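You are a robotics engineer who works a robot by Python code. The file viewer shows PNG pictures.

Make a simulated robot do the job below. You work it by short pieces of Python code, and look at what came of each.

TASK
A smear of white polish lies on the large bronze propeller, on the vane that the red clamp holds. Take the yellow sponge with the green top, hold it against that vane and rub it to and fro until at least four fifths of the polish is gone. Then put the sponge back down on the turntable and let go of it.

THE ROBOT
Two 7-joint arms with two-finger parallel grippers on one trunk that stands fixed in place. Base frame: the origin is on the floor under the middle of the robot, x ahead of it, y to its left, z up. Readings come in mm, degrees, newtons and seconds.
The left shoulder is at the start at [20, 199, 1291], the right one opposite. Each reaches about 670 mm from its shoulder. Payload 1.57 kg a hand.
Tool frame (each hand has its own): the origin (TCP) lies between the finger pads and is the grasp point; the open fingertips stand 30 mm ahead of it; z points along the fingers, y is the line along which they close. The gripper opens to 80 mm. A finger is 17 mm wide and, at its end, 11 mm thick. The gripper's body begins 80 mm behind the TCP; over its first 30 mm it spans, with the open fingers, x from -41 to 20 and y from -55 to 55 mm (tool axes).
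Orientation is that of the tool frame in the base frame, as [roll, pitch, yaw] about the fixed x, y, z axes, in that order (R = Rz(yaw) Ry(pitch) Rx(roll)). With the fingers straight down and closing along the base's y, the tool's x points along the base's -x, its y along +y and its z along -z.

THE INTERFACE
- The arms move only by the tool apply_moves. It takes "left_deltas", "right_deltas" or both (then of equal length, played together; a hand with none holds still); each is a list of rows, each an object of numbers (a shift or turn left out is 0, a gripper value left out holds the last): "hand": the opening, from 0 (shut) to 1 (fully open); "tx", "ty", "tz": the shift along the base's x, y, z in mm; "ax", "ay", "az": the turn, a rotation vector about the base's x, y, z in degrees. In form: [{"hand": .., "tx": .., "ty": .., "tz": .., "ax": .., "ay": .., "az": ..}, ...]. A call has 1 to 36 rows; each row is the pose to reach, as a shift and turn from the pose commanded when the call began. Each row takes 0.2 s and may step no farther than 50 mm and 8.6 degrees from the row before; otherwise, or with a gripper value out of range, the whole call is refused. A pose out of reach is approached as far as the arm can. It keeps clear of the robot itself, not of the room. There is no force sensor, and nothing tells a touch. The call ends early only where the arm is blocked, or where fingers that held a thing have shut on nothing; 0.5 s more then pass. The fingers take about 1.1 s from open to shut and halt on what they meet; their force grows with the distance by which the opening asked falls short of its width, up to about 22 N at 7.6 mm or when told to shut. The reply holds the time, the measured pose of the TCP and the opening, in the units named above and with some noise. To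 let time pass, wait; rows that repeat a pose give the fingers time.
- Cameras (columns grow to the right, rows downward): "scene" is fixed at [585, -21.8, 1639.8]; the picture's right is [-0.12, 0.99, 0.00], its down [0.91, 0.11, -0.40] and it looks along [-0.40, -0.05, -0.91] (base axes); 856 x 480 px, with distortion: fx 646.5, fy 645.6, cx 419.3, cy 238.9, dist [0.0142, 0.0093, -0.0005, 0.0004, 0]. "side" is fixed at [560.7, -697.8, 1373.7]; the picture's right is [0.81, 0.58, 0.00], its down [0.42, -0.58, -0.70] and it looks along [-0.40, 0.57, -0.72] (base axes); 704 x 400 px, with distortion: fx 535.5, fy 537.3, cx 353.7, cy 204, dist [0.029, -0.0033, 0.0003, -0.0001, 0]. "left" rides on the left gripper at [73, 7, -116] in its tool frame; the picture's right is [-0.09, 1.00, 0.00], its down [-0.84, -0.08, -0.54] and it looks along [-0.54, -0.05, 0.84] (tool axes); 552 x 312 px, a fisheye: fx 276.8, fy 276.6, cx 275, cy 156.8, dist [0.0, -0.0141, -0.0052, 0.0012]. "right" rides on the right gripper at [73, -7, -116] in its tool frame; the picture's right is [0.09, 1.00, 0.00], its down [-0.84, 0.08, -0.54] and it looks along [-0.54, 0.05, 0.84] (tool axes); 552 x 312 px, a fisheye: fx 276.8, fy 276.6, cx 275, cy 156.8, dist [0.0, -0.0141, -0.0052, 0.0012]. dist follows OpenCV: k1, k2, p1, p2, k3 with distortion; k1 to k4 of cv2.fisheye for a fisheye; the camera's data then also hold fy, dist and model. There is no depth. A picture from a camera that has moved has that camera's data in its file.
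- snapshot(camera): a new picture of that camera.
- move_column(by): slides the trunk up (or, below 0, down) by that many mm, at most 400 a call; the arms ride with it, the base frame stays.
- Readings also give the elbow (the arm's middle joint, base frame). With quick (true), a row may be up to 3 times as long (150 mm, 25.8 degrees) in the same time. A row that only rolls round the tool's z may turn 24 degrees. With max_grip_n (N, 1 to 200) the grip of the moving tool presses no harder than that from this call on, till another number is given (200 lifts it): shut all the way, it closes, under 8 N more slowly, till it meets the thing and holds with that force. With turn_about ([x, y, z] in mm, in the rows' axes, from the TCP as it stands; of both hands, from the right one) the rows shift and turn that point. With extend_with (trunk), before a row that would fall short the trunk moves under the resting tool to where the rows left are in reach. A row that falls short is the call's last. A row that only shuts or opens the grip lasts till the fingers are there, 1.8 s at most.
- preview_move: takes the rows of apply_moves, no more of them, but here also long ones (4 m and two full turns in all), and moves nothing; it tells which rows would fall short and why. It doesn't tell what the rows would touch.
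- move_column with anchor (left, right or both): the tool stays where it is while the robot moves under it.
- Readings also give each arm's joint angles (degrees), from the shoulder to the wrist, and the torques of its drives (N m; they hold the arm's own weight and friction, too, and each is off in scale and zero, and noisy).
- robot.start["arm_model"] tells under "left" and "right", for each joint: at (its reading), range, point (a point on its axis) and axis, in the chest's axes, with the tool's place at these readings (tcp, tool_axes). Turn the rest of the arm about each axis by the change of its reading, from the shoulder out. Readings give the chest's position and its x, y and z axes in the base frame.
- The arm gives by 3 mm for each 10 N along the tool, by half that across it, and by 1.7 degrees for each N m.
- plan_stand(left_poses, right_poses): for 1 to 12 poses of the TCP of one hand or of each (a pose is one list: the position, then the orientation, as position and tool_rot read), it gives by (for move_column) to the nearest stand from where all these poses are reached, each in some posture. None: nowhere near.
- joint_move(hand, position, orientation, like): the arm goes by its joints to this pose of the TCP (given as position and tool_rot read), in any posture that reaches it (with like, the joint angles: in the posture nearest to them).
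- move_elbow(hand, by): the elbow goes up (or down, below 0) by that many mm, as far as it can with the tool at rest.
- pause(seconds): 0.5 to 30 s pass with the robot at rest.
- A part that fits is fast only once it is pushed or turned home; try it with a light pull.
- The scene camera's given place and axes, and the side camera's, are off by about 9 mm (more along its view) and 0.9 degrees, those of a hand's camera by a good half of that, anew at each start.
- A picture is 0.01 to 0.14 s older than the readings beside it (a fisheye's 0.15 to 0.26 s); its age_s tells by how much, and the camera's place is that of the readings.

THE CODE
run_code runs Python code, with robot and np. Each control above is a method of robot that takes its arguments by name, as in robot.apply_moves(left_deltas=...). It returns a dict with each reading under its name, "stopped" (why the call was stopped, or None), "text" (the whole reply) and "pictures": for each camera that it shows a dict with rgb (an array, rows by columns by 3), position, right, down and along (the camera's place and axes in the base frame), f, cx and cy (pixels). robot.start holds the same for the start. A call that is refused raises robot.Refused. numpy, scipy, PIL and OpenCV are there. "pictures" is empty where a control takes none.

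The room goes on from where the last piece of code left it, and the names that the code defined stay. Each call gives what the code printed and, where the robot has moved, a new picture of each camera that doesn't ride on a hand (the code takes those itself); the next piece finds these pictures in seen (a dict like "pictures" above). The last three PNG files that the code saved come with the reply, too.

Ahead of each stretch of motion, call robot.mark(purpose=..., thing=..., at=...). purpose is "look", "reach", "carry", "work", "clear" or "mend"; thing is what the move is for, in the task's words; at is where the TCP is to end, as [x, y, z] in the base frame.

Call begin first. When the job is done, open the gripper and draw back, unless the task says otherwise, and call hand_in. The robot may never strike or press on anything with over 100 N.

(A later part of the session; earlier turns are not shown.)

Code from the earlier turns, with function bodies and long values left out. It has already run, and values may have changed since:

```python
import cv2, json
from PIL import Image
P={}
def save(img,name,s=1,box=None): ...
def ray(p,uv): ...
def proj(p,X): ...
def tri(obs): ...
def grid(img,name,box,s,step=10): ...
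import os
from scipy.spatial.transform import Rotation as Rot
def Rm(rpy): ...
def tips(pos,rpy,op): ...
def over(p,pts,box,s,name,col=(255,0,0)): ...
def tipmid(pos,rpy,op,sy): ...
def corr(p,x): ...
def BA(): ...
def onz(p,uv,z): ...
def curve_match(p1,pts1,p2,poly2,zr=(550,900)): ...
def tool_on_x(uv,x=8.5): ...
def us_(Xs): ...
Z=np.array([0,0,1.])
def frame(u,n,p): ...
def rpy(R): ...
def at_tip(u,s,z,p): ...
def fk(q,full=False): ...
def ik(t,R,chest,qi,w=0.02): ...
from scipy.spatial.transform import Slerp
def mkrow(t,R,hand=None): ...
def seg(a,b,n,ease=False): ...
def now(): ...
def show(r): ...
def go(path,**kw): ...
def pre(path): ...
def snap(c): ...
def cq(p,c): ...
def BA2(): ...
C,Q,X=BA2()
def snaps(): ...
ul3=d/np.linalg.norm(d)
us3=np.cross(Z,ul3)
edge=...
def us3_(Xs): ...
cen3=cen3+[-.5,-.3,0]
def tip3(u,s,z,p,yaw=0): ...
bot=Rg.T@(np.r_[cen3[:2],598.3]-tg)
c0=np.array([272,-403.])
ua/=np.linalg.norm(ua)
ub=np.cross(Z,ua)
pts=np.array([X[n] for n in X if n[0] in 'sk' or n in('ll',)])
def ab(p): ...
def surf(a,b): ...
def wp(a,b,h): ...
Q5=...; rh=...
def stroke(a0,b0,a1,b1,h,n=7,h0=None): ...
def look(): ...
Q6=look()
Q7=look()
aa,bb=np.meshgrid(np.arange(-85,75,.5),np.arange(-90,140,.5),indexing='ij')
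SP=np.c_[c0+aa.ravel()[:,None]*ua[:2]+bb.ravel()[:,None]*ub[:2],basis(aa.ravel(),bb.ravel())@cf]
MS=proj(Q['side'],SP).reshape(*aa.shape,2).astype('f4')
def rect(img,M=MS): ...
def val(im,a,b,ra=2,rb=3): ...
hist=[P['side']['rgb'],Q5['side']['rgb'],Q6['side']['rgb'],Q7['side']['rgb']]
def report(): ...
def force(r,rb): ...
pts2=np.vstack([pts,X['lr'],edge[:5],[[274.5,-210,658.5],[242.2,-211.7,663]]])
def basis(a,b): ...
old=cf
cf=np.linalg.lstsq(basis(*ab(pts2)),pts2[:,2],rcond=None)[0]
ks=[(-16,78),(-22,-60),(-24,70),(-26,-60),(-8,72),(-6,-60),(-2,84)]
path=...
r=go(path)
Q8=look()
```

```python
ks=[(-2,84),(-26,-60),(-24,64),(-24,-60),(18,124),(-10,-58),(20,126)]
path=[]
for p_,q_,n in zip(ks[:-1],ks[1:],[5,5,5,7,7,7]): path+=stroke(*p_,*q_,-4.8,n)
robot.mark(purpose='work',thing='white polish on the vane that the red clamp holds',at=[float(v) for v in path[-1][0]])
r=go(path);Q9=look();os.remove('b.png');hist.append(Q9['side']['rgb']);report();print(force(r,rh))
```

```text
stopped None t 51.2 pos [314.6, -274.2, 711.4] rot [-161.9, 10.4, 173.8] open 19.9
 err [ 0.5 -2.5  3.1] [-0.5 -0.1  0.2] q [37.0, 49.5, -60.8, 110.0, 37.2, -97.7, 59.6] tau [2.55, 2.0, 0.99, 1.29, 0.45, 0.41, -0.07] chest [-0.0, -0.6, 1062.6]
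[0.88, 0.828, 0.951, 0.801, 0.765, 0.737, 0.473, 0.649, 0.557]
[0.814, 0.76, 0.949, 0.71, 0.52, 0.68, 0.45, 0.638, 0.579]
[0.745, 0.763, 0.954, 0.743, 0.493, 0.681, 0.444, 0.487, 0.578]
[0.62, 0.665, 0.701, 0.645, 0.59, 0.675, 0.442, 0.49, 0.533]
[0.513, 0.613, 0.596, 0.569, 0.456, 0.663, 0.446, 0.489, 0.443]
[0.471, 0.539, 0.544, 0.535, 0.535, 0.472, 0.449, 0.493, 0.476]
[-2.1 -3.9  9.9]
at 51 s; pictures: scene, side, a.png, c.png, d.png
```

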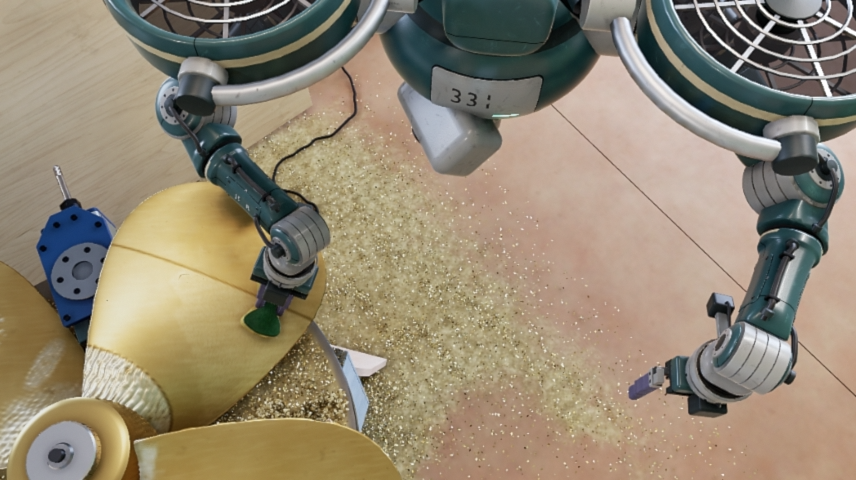

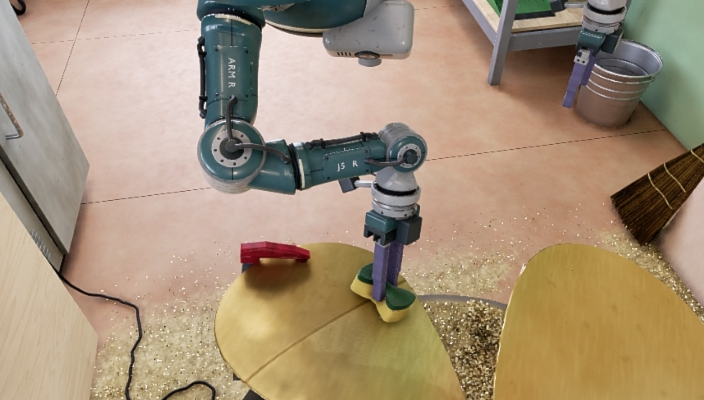

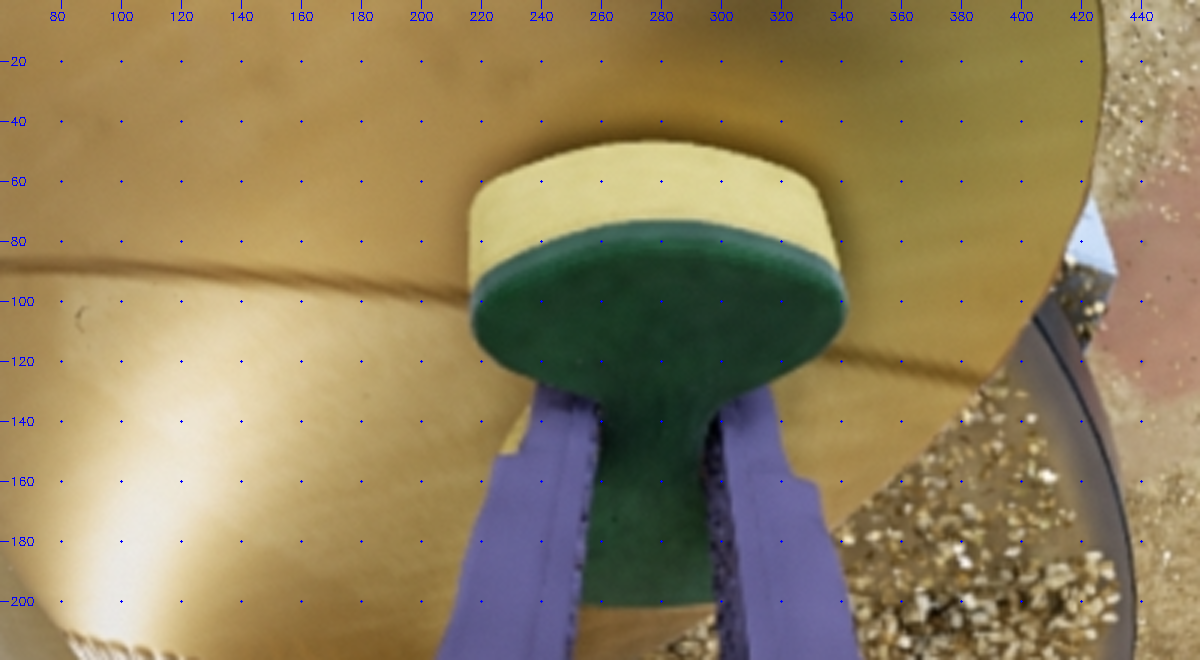

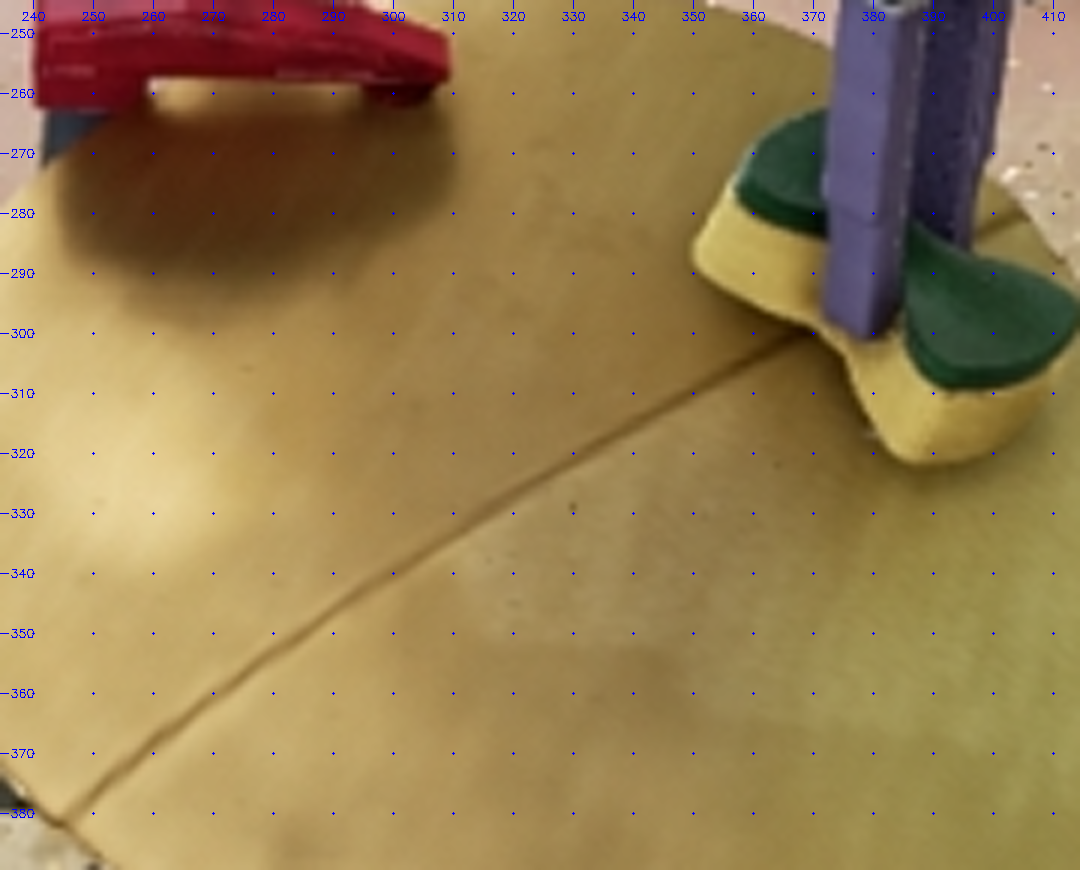

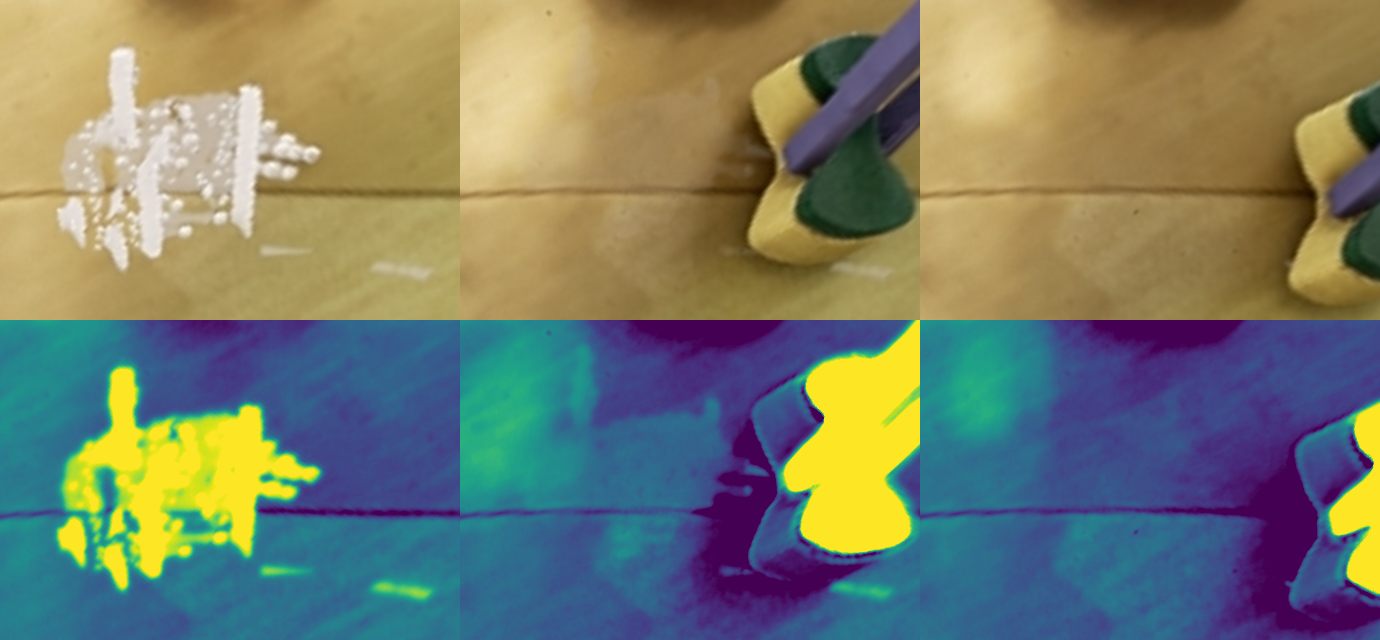

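```python
t0,R0c=now();b0=t0+R0c@bot;n0=surf(20,126)[1]
Re=frame(ul3,Z,15);be=np.r_[(cen3+3*us3)[:2],598.0]
W=[b0+8*n0,b0+20*n0+[8,4,1],[343,-260,694],[368,-243,692],[393,-227,684],[411,-217,670],be+[0,0,50],be+[0,0,26],be+[0,0,9],be+[0,0,2],be]
fr=[0,.08,.26,.44,.62,.8,.97,1,1,1,1]
sl=Slerp([0,1],Rot.from_matrix([R0c,Re]));print(np.degrees(Rot.from_matrix(Re@R0c.T).magnitude()))
fr=[.02,.14,.31,.48,.65,.82,.98,1,1,1,1]
path=[(np.array(w)-sl(f).as_matrix()@bot,sl(f).as_matrix()) for w,f in zip(W,fr)]
# clearance of the sponge's lower corners over the vane
loc=[bot+Re.T@(a*46*ul3+b*31*us3) for a in(-1,0,1) for b in(-1,1)]
EU=us3_(edge)
for t,R in path:
    c=np.array([t+R@l for l in loc]);u=us3_(c);gap=u[:,4]-np.interp(u[:,3],EU[:,3],EU[:,4]);dz=c[:,2]-np.maximum(basis(*ab(c))@cf,650)
    print(np.round(np.maximum(gap,dz).min(),1),end=' ')
txt=robot.preview_move(right_deltas=[mkrow(*p) for p in path])['text'];print(txt)
```

```text
49.325691483049845
2.0 16.3 29.8 34.6 33.4 21.8 11.4 10.6 10.6 10.6 10.6 every row is in reach
at 51 s; pictures: scene, side
```

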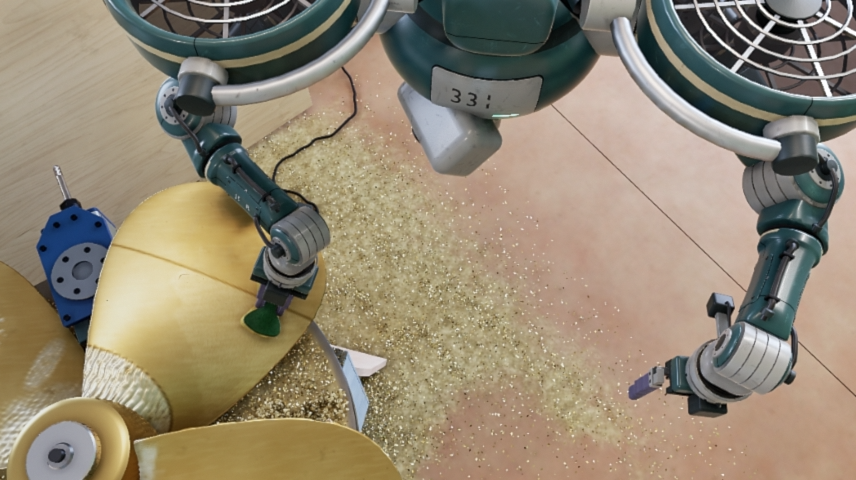

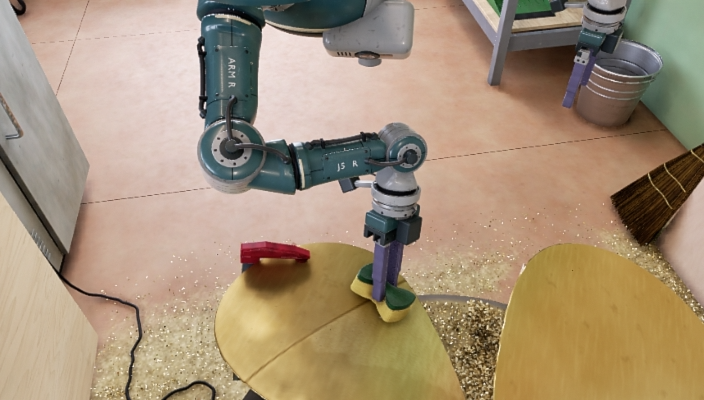

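```python
robot.mark(purpose='carry',thing='yellow sponge with the green top',at=[float(v) for v in path[-1][0]])
r=go(path);Q10=look();os.remove('b.png');hist.append(Q10['side']['rgb']);report()
grid(Q10['side']['rgb'],'c.png',(400,255,530,360),7)
```

```text
stopped None t 53.6 pos [414.8, -213.6, 644.4] rot [180.0, 15.2, 123.5] open 19.5
 err [ 1.8 -2.8  1.9] [-0.2 -0.1  0. ] q [41.6, 18.7, -51.3, 60.6, 27.2, -80.6, 88.3] tau [6.38, 0.23, 0.94, 1.62, 0.01, 0.14, -0.12] chest [-0.2, 0.7, 1063.1]
[0.88, 0.828, 0.951, 0.801, 0.765, 0.737, 0.473, 0.649, 0.557]
[0.814, 0.76, 0.949, 0.71, 0.52, 0.68, 0.45, 0.638, 0.579]
[0.745, 0.763, 0.954, 0.743, 0.493, 0.681, 0.444, 0.487, 0.578]
[0.62, 0.665, 0.701, 0.645, 0.59, 0.675, 0.442, 0.49, 0.533]
[0.513, 0.613, 0.596, 0.569, 0.456, 0.663, 0.446, 0.489, 0.443]
[0.471, 0.539, 0.544, 0.535, 0.535, 0.472, 0.449, 0.493, 0.476]
[0.465, 0.556, 0.532, 0.532, 0.546, 0.671, 0.452, 0.498, 0.535]
at 55 s; pictures: scene, side, a.png, d.png, c.png
```

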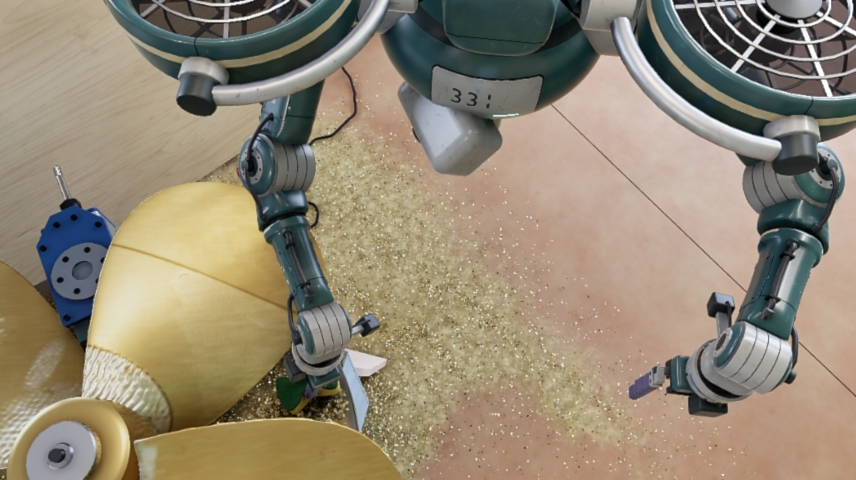

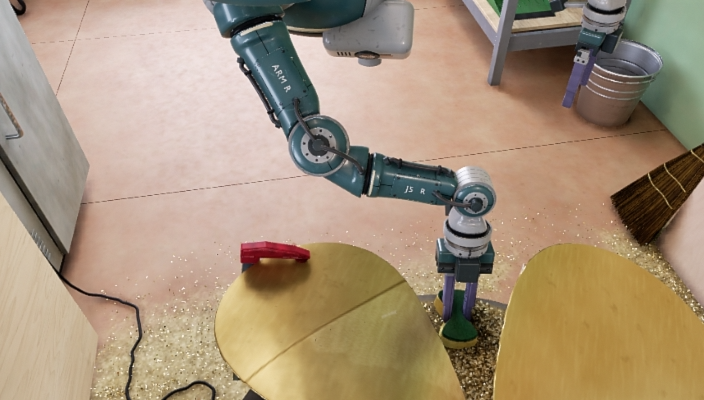

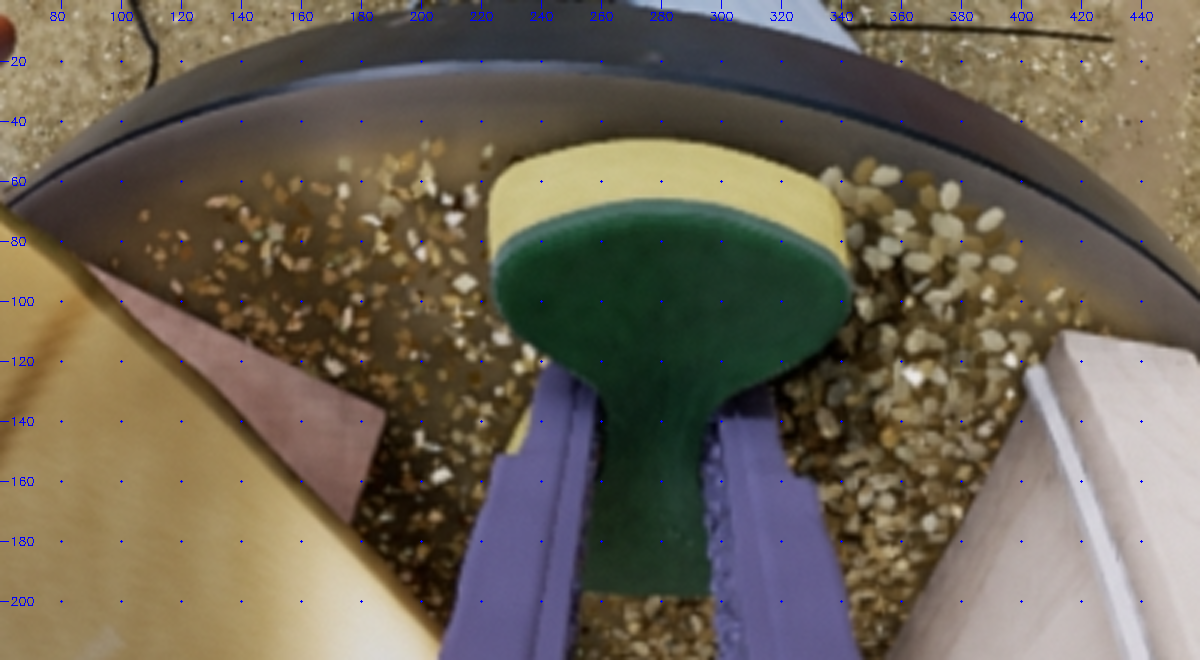

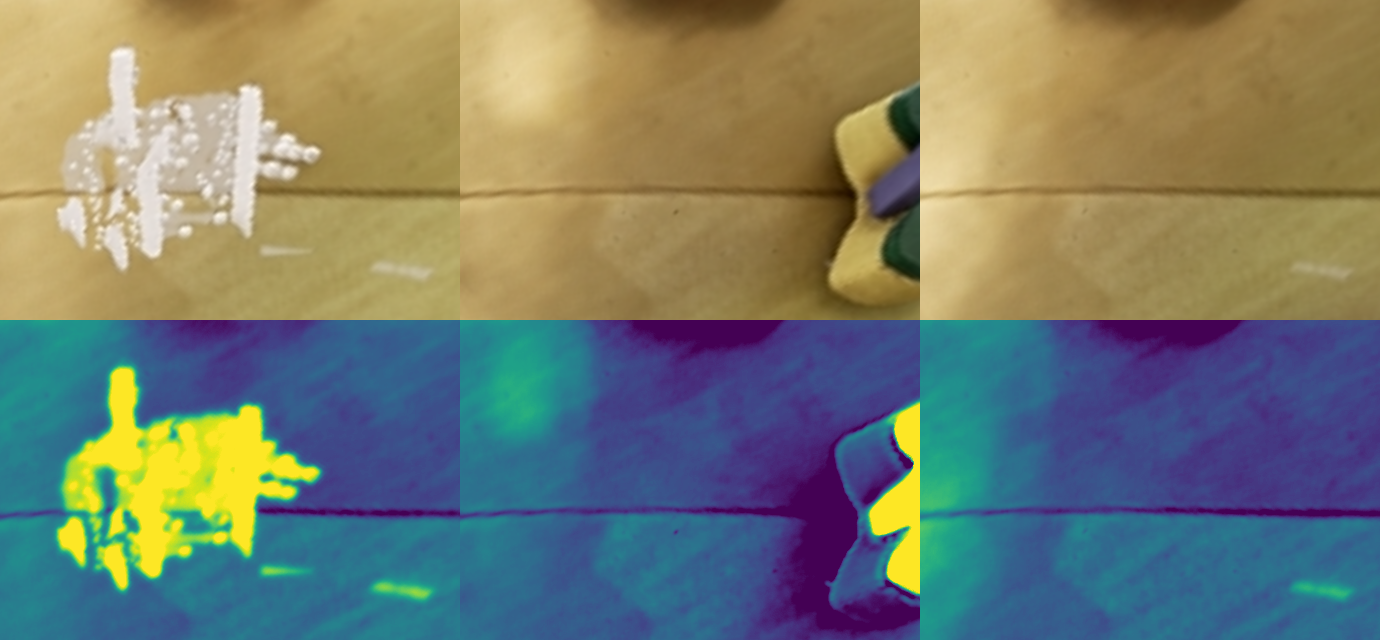

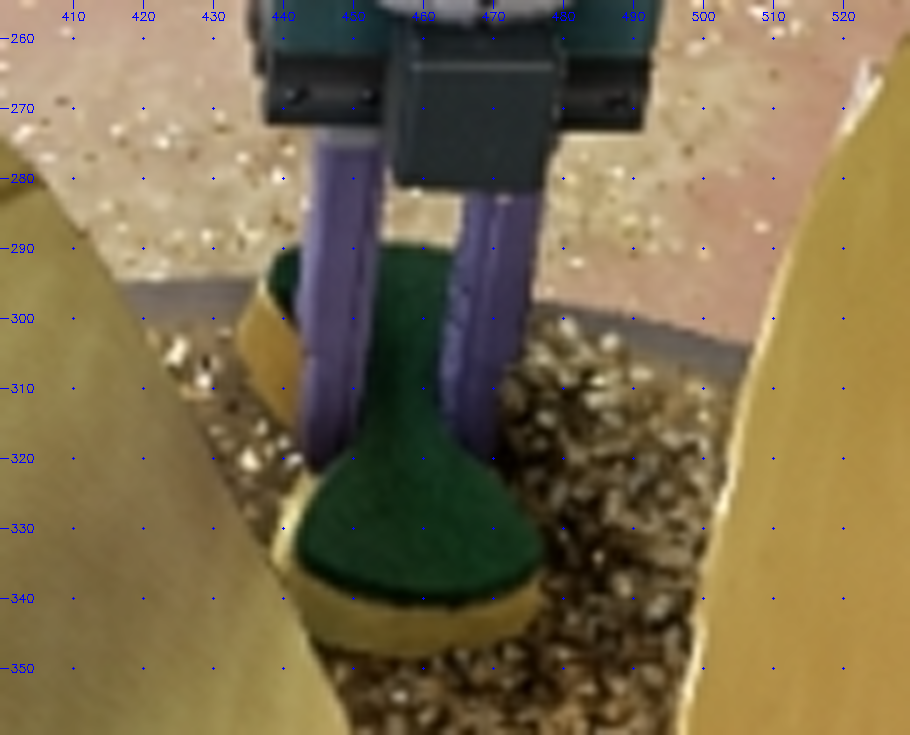

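```python
t0,R0c=now();zt=R0c[:,2]
path=[(t0,R0c,0.89),(t0-8*zt,R0c,0.89),(t0-28*zt,R0c,0.89),(t0-58*zt+[-3,0,0],R0c,1.0),(t0-90*zt+[-12,0,0],R0c,1.0),(t0-112*zt+[-22,-2,0],R0c,1.0),(t0-120*zt+[-27,-3,0],R0c,1.0)]
txt=robot.preview_move(right_deltas=[mkrow(*p) for p in path])['text'];print(txt)
if txt.startswith('every'):
    robot.mark(purpose='clear',thing='yellow sponge with the green top',at=[float(v) for v in path[-1][0]])
    r=go(path);Q11=snaps()
    save(np.hstack([P['scene']['rgb'][130:,:440],Q11['scene']['rgb'][130:,:440]]),'a.png',1.7)
    save(np.vstack([P['side']['rgb'][220:,200:560],Q11['side']['rgb'][220:,200:560]]),'b.png',3)
    save(Q11['right']['rgb'],'c.png',2)
```

```text
every row is in reach
stopped None t 62.1 pos [369.0, -187.6, 758.1] rot [179.9, 15.0, 123.4] open 79.3
 err [ 0.1  0.3 -0.3] [ 0.1 -0.1 -0.1] q [44.1, 28.9, -50.0, 99.1, 36.6, -109.9, 102.0] tau [8.32, 0.3, 2.55, 1.9, -0.19, 0.0, -0.16] chest [0.7, 0.3, 1060.5]
at 64 s; pictures: scene, side, a.png, b.png, c.png
```

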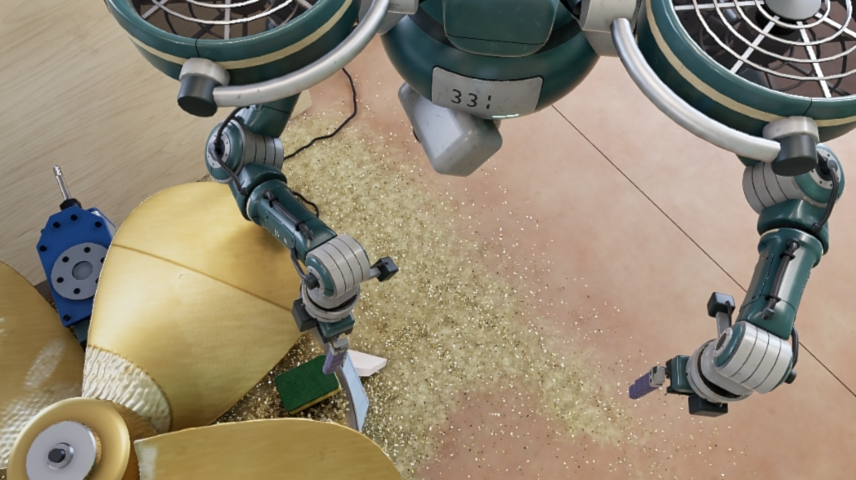

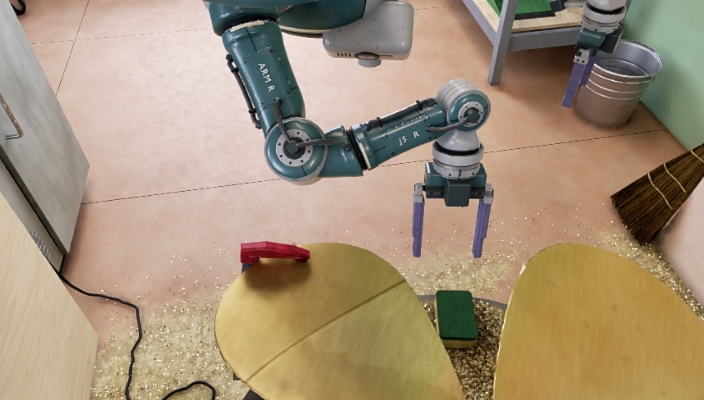

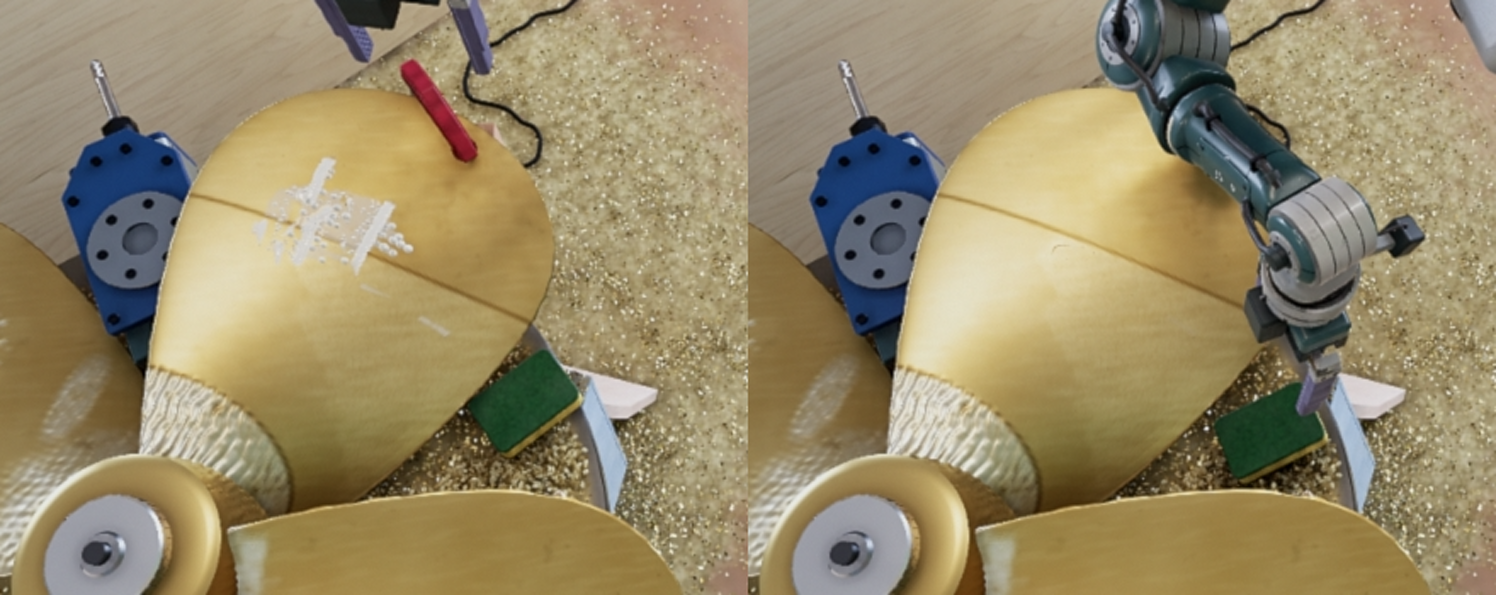

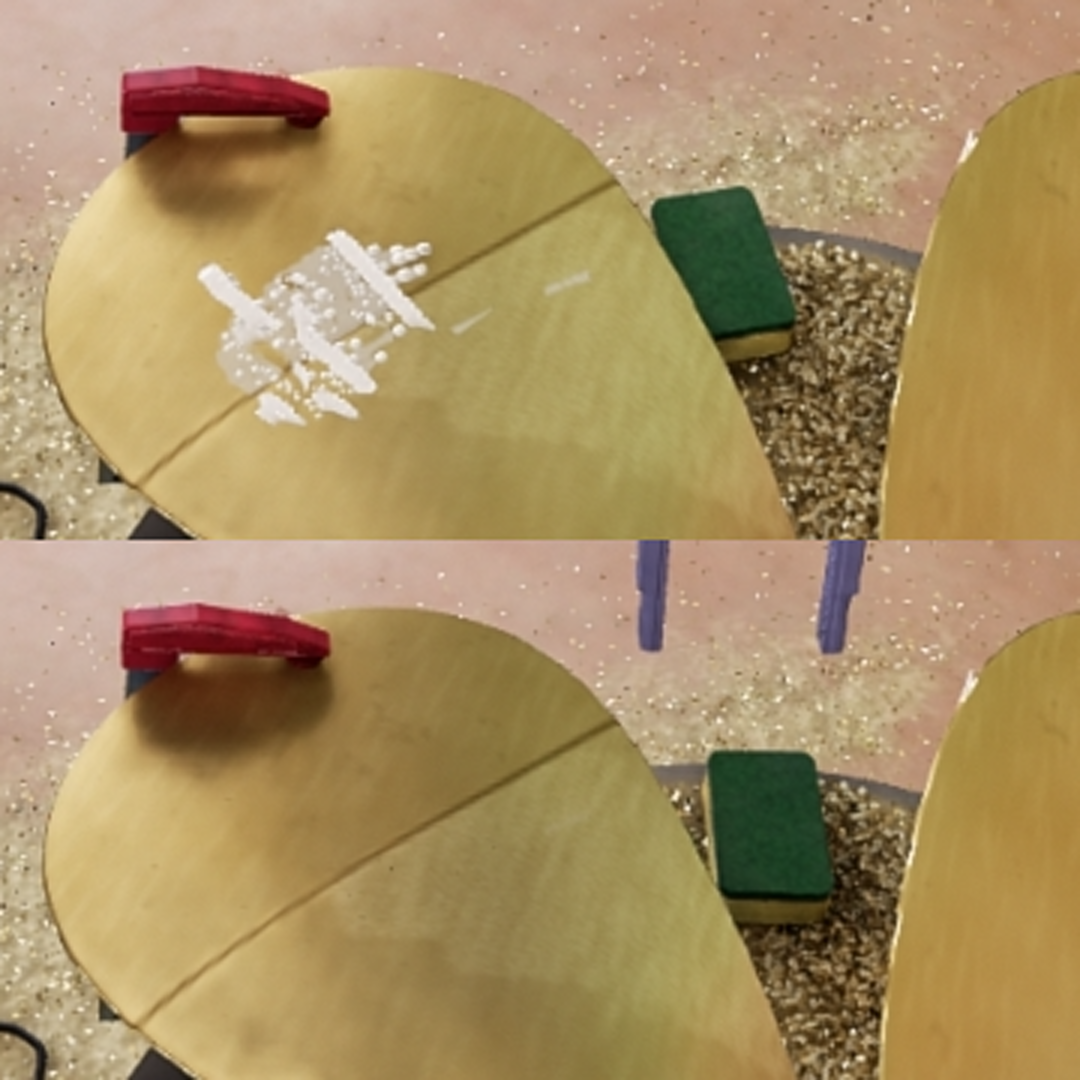

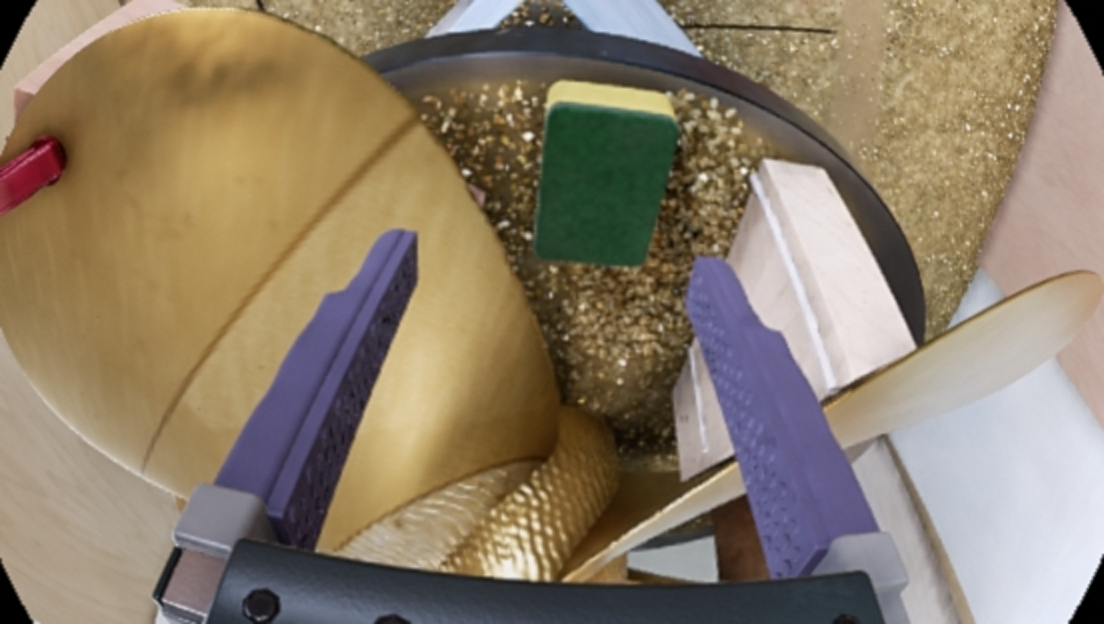

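Request:
hand_in()

```text
Handed in.
```

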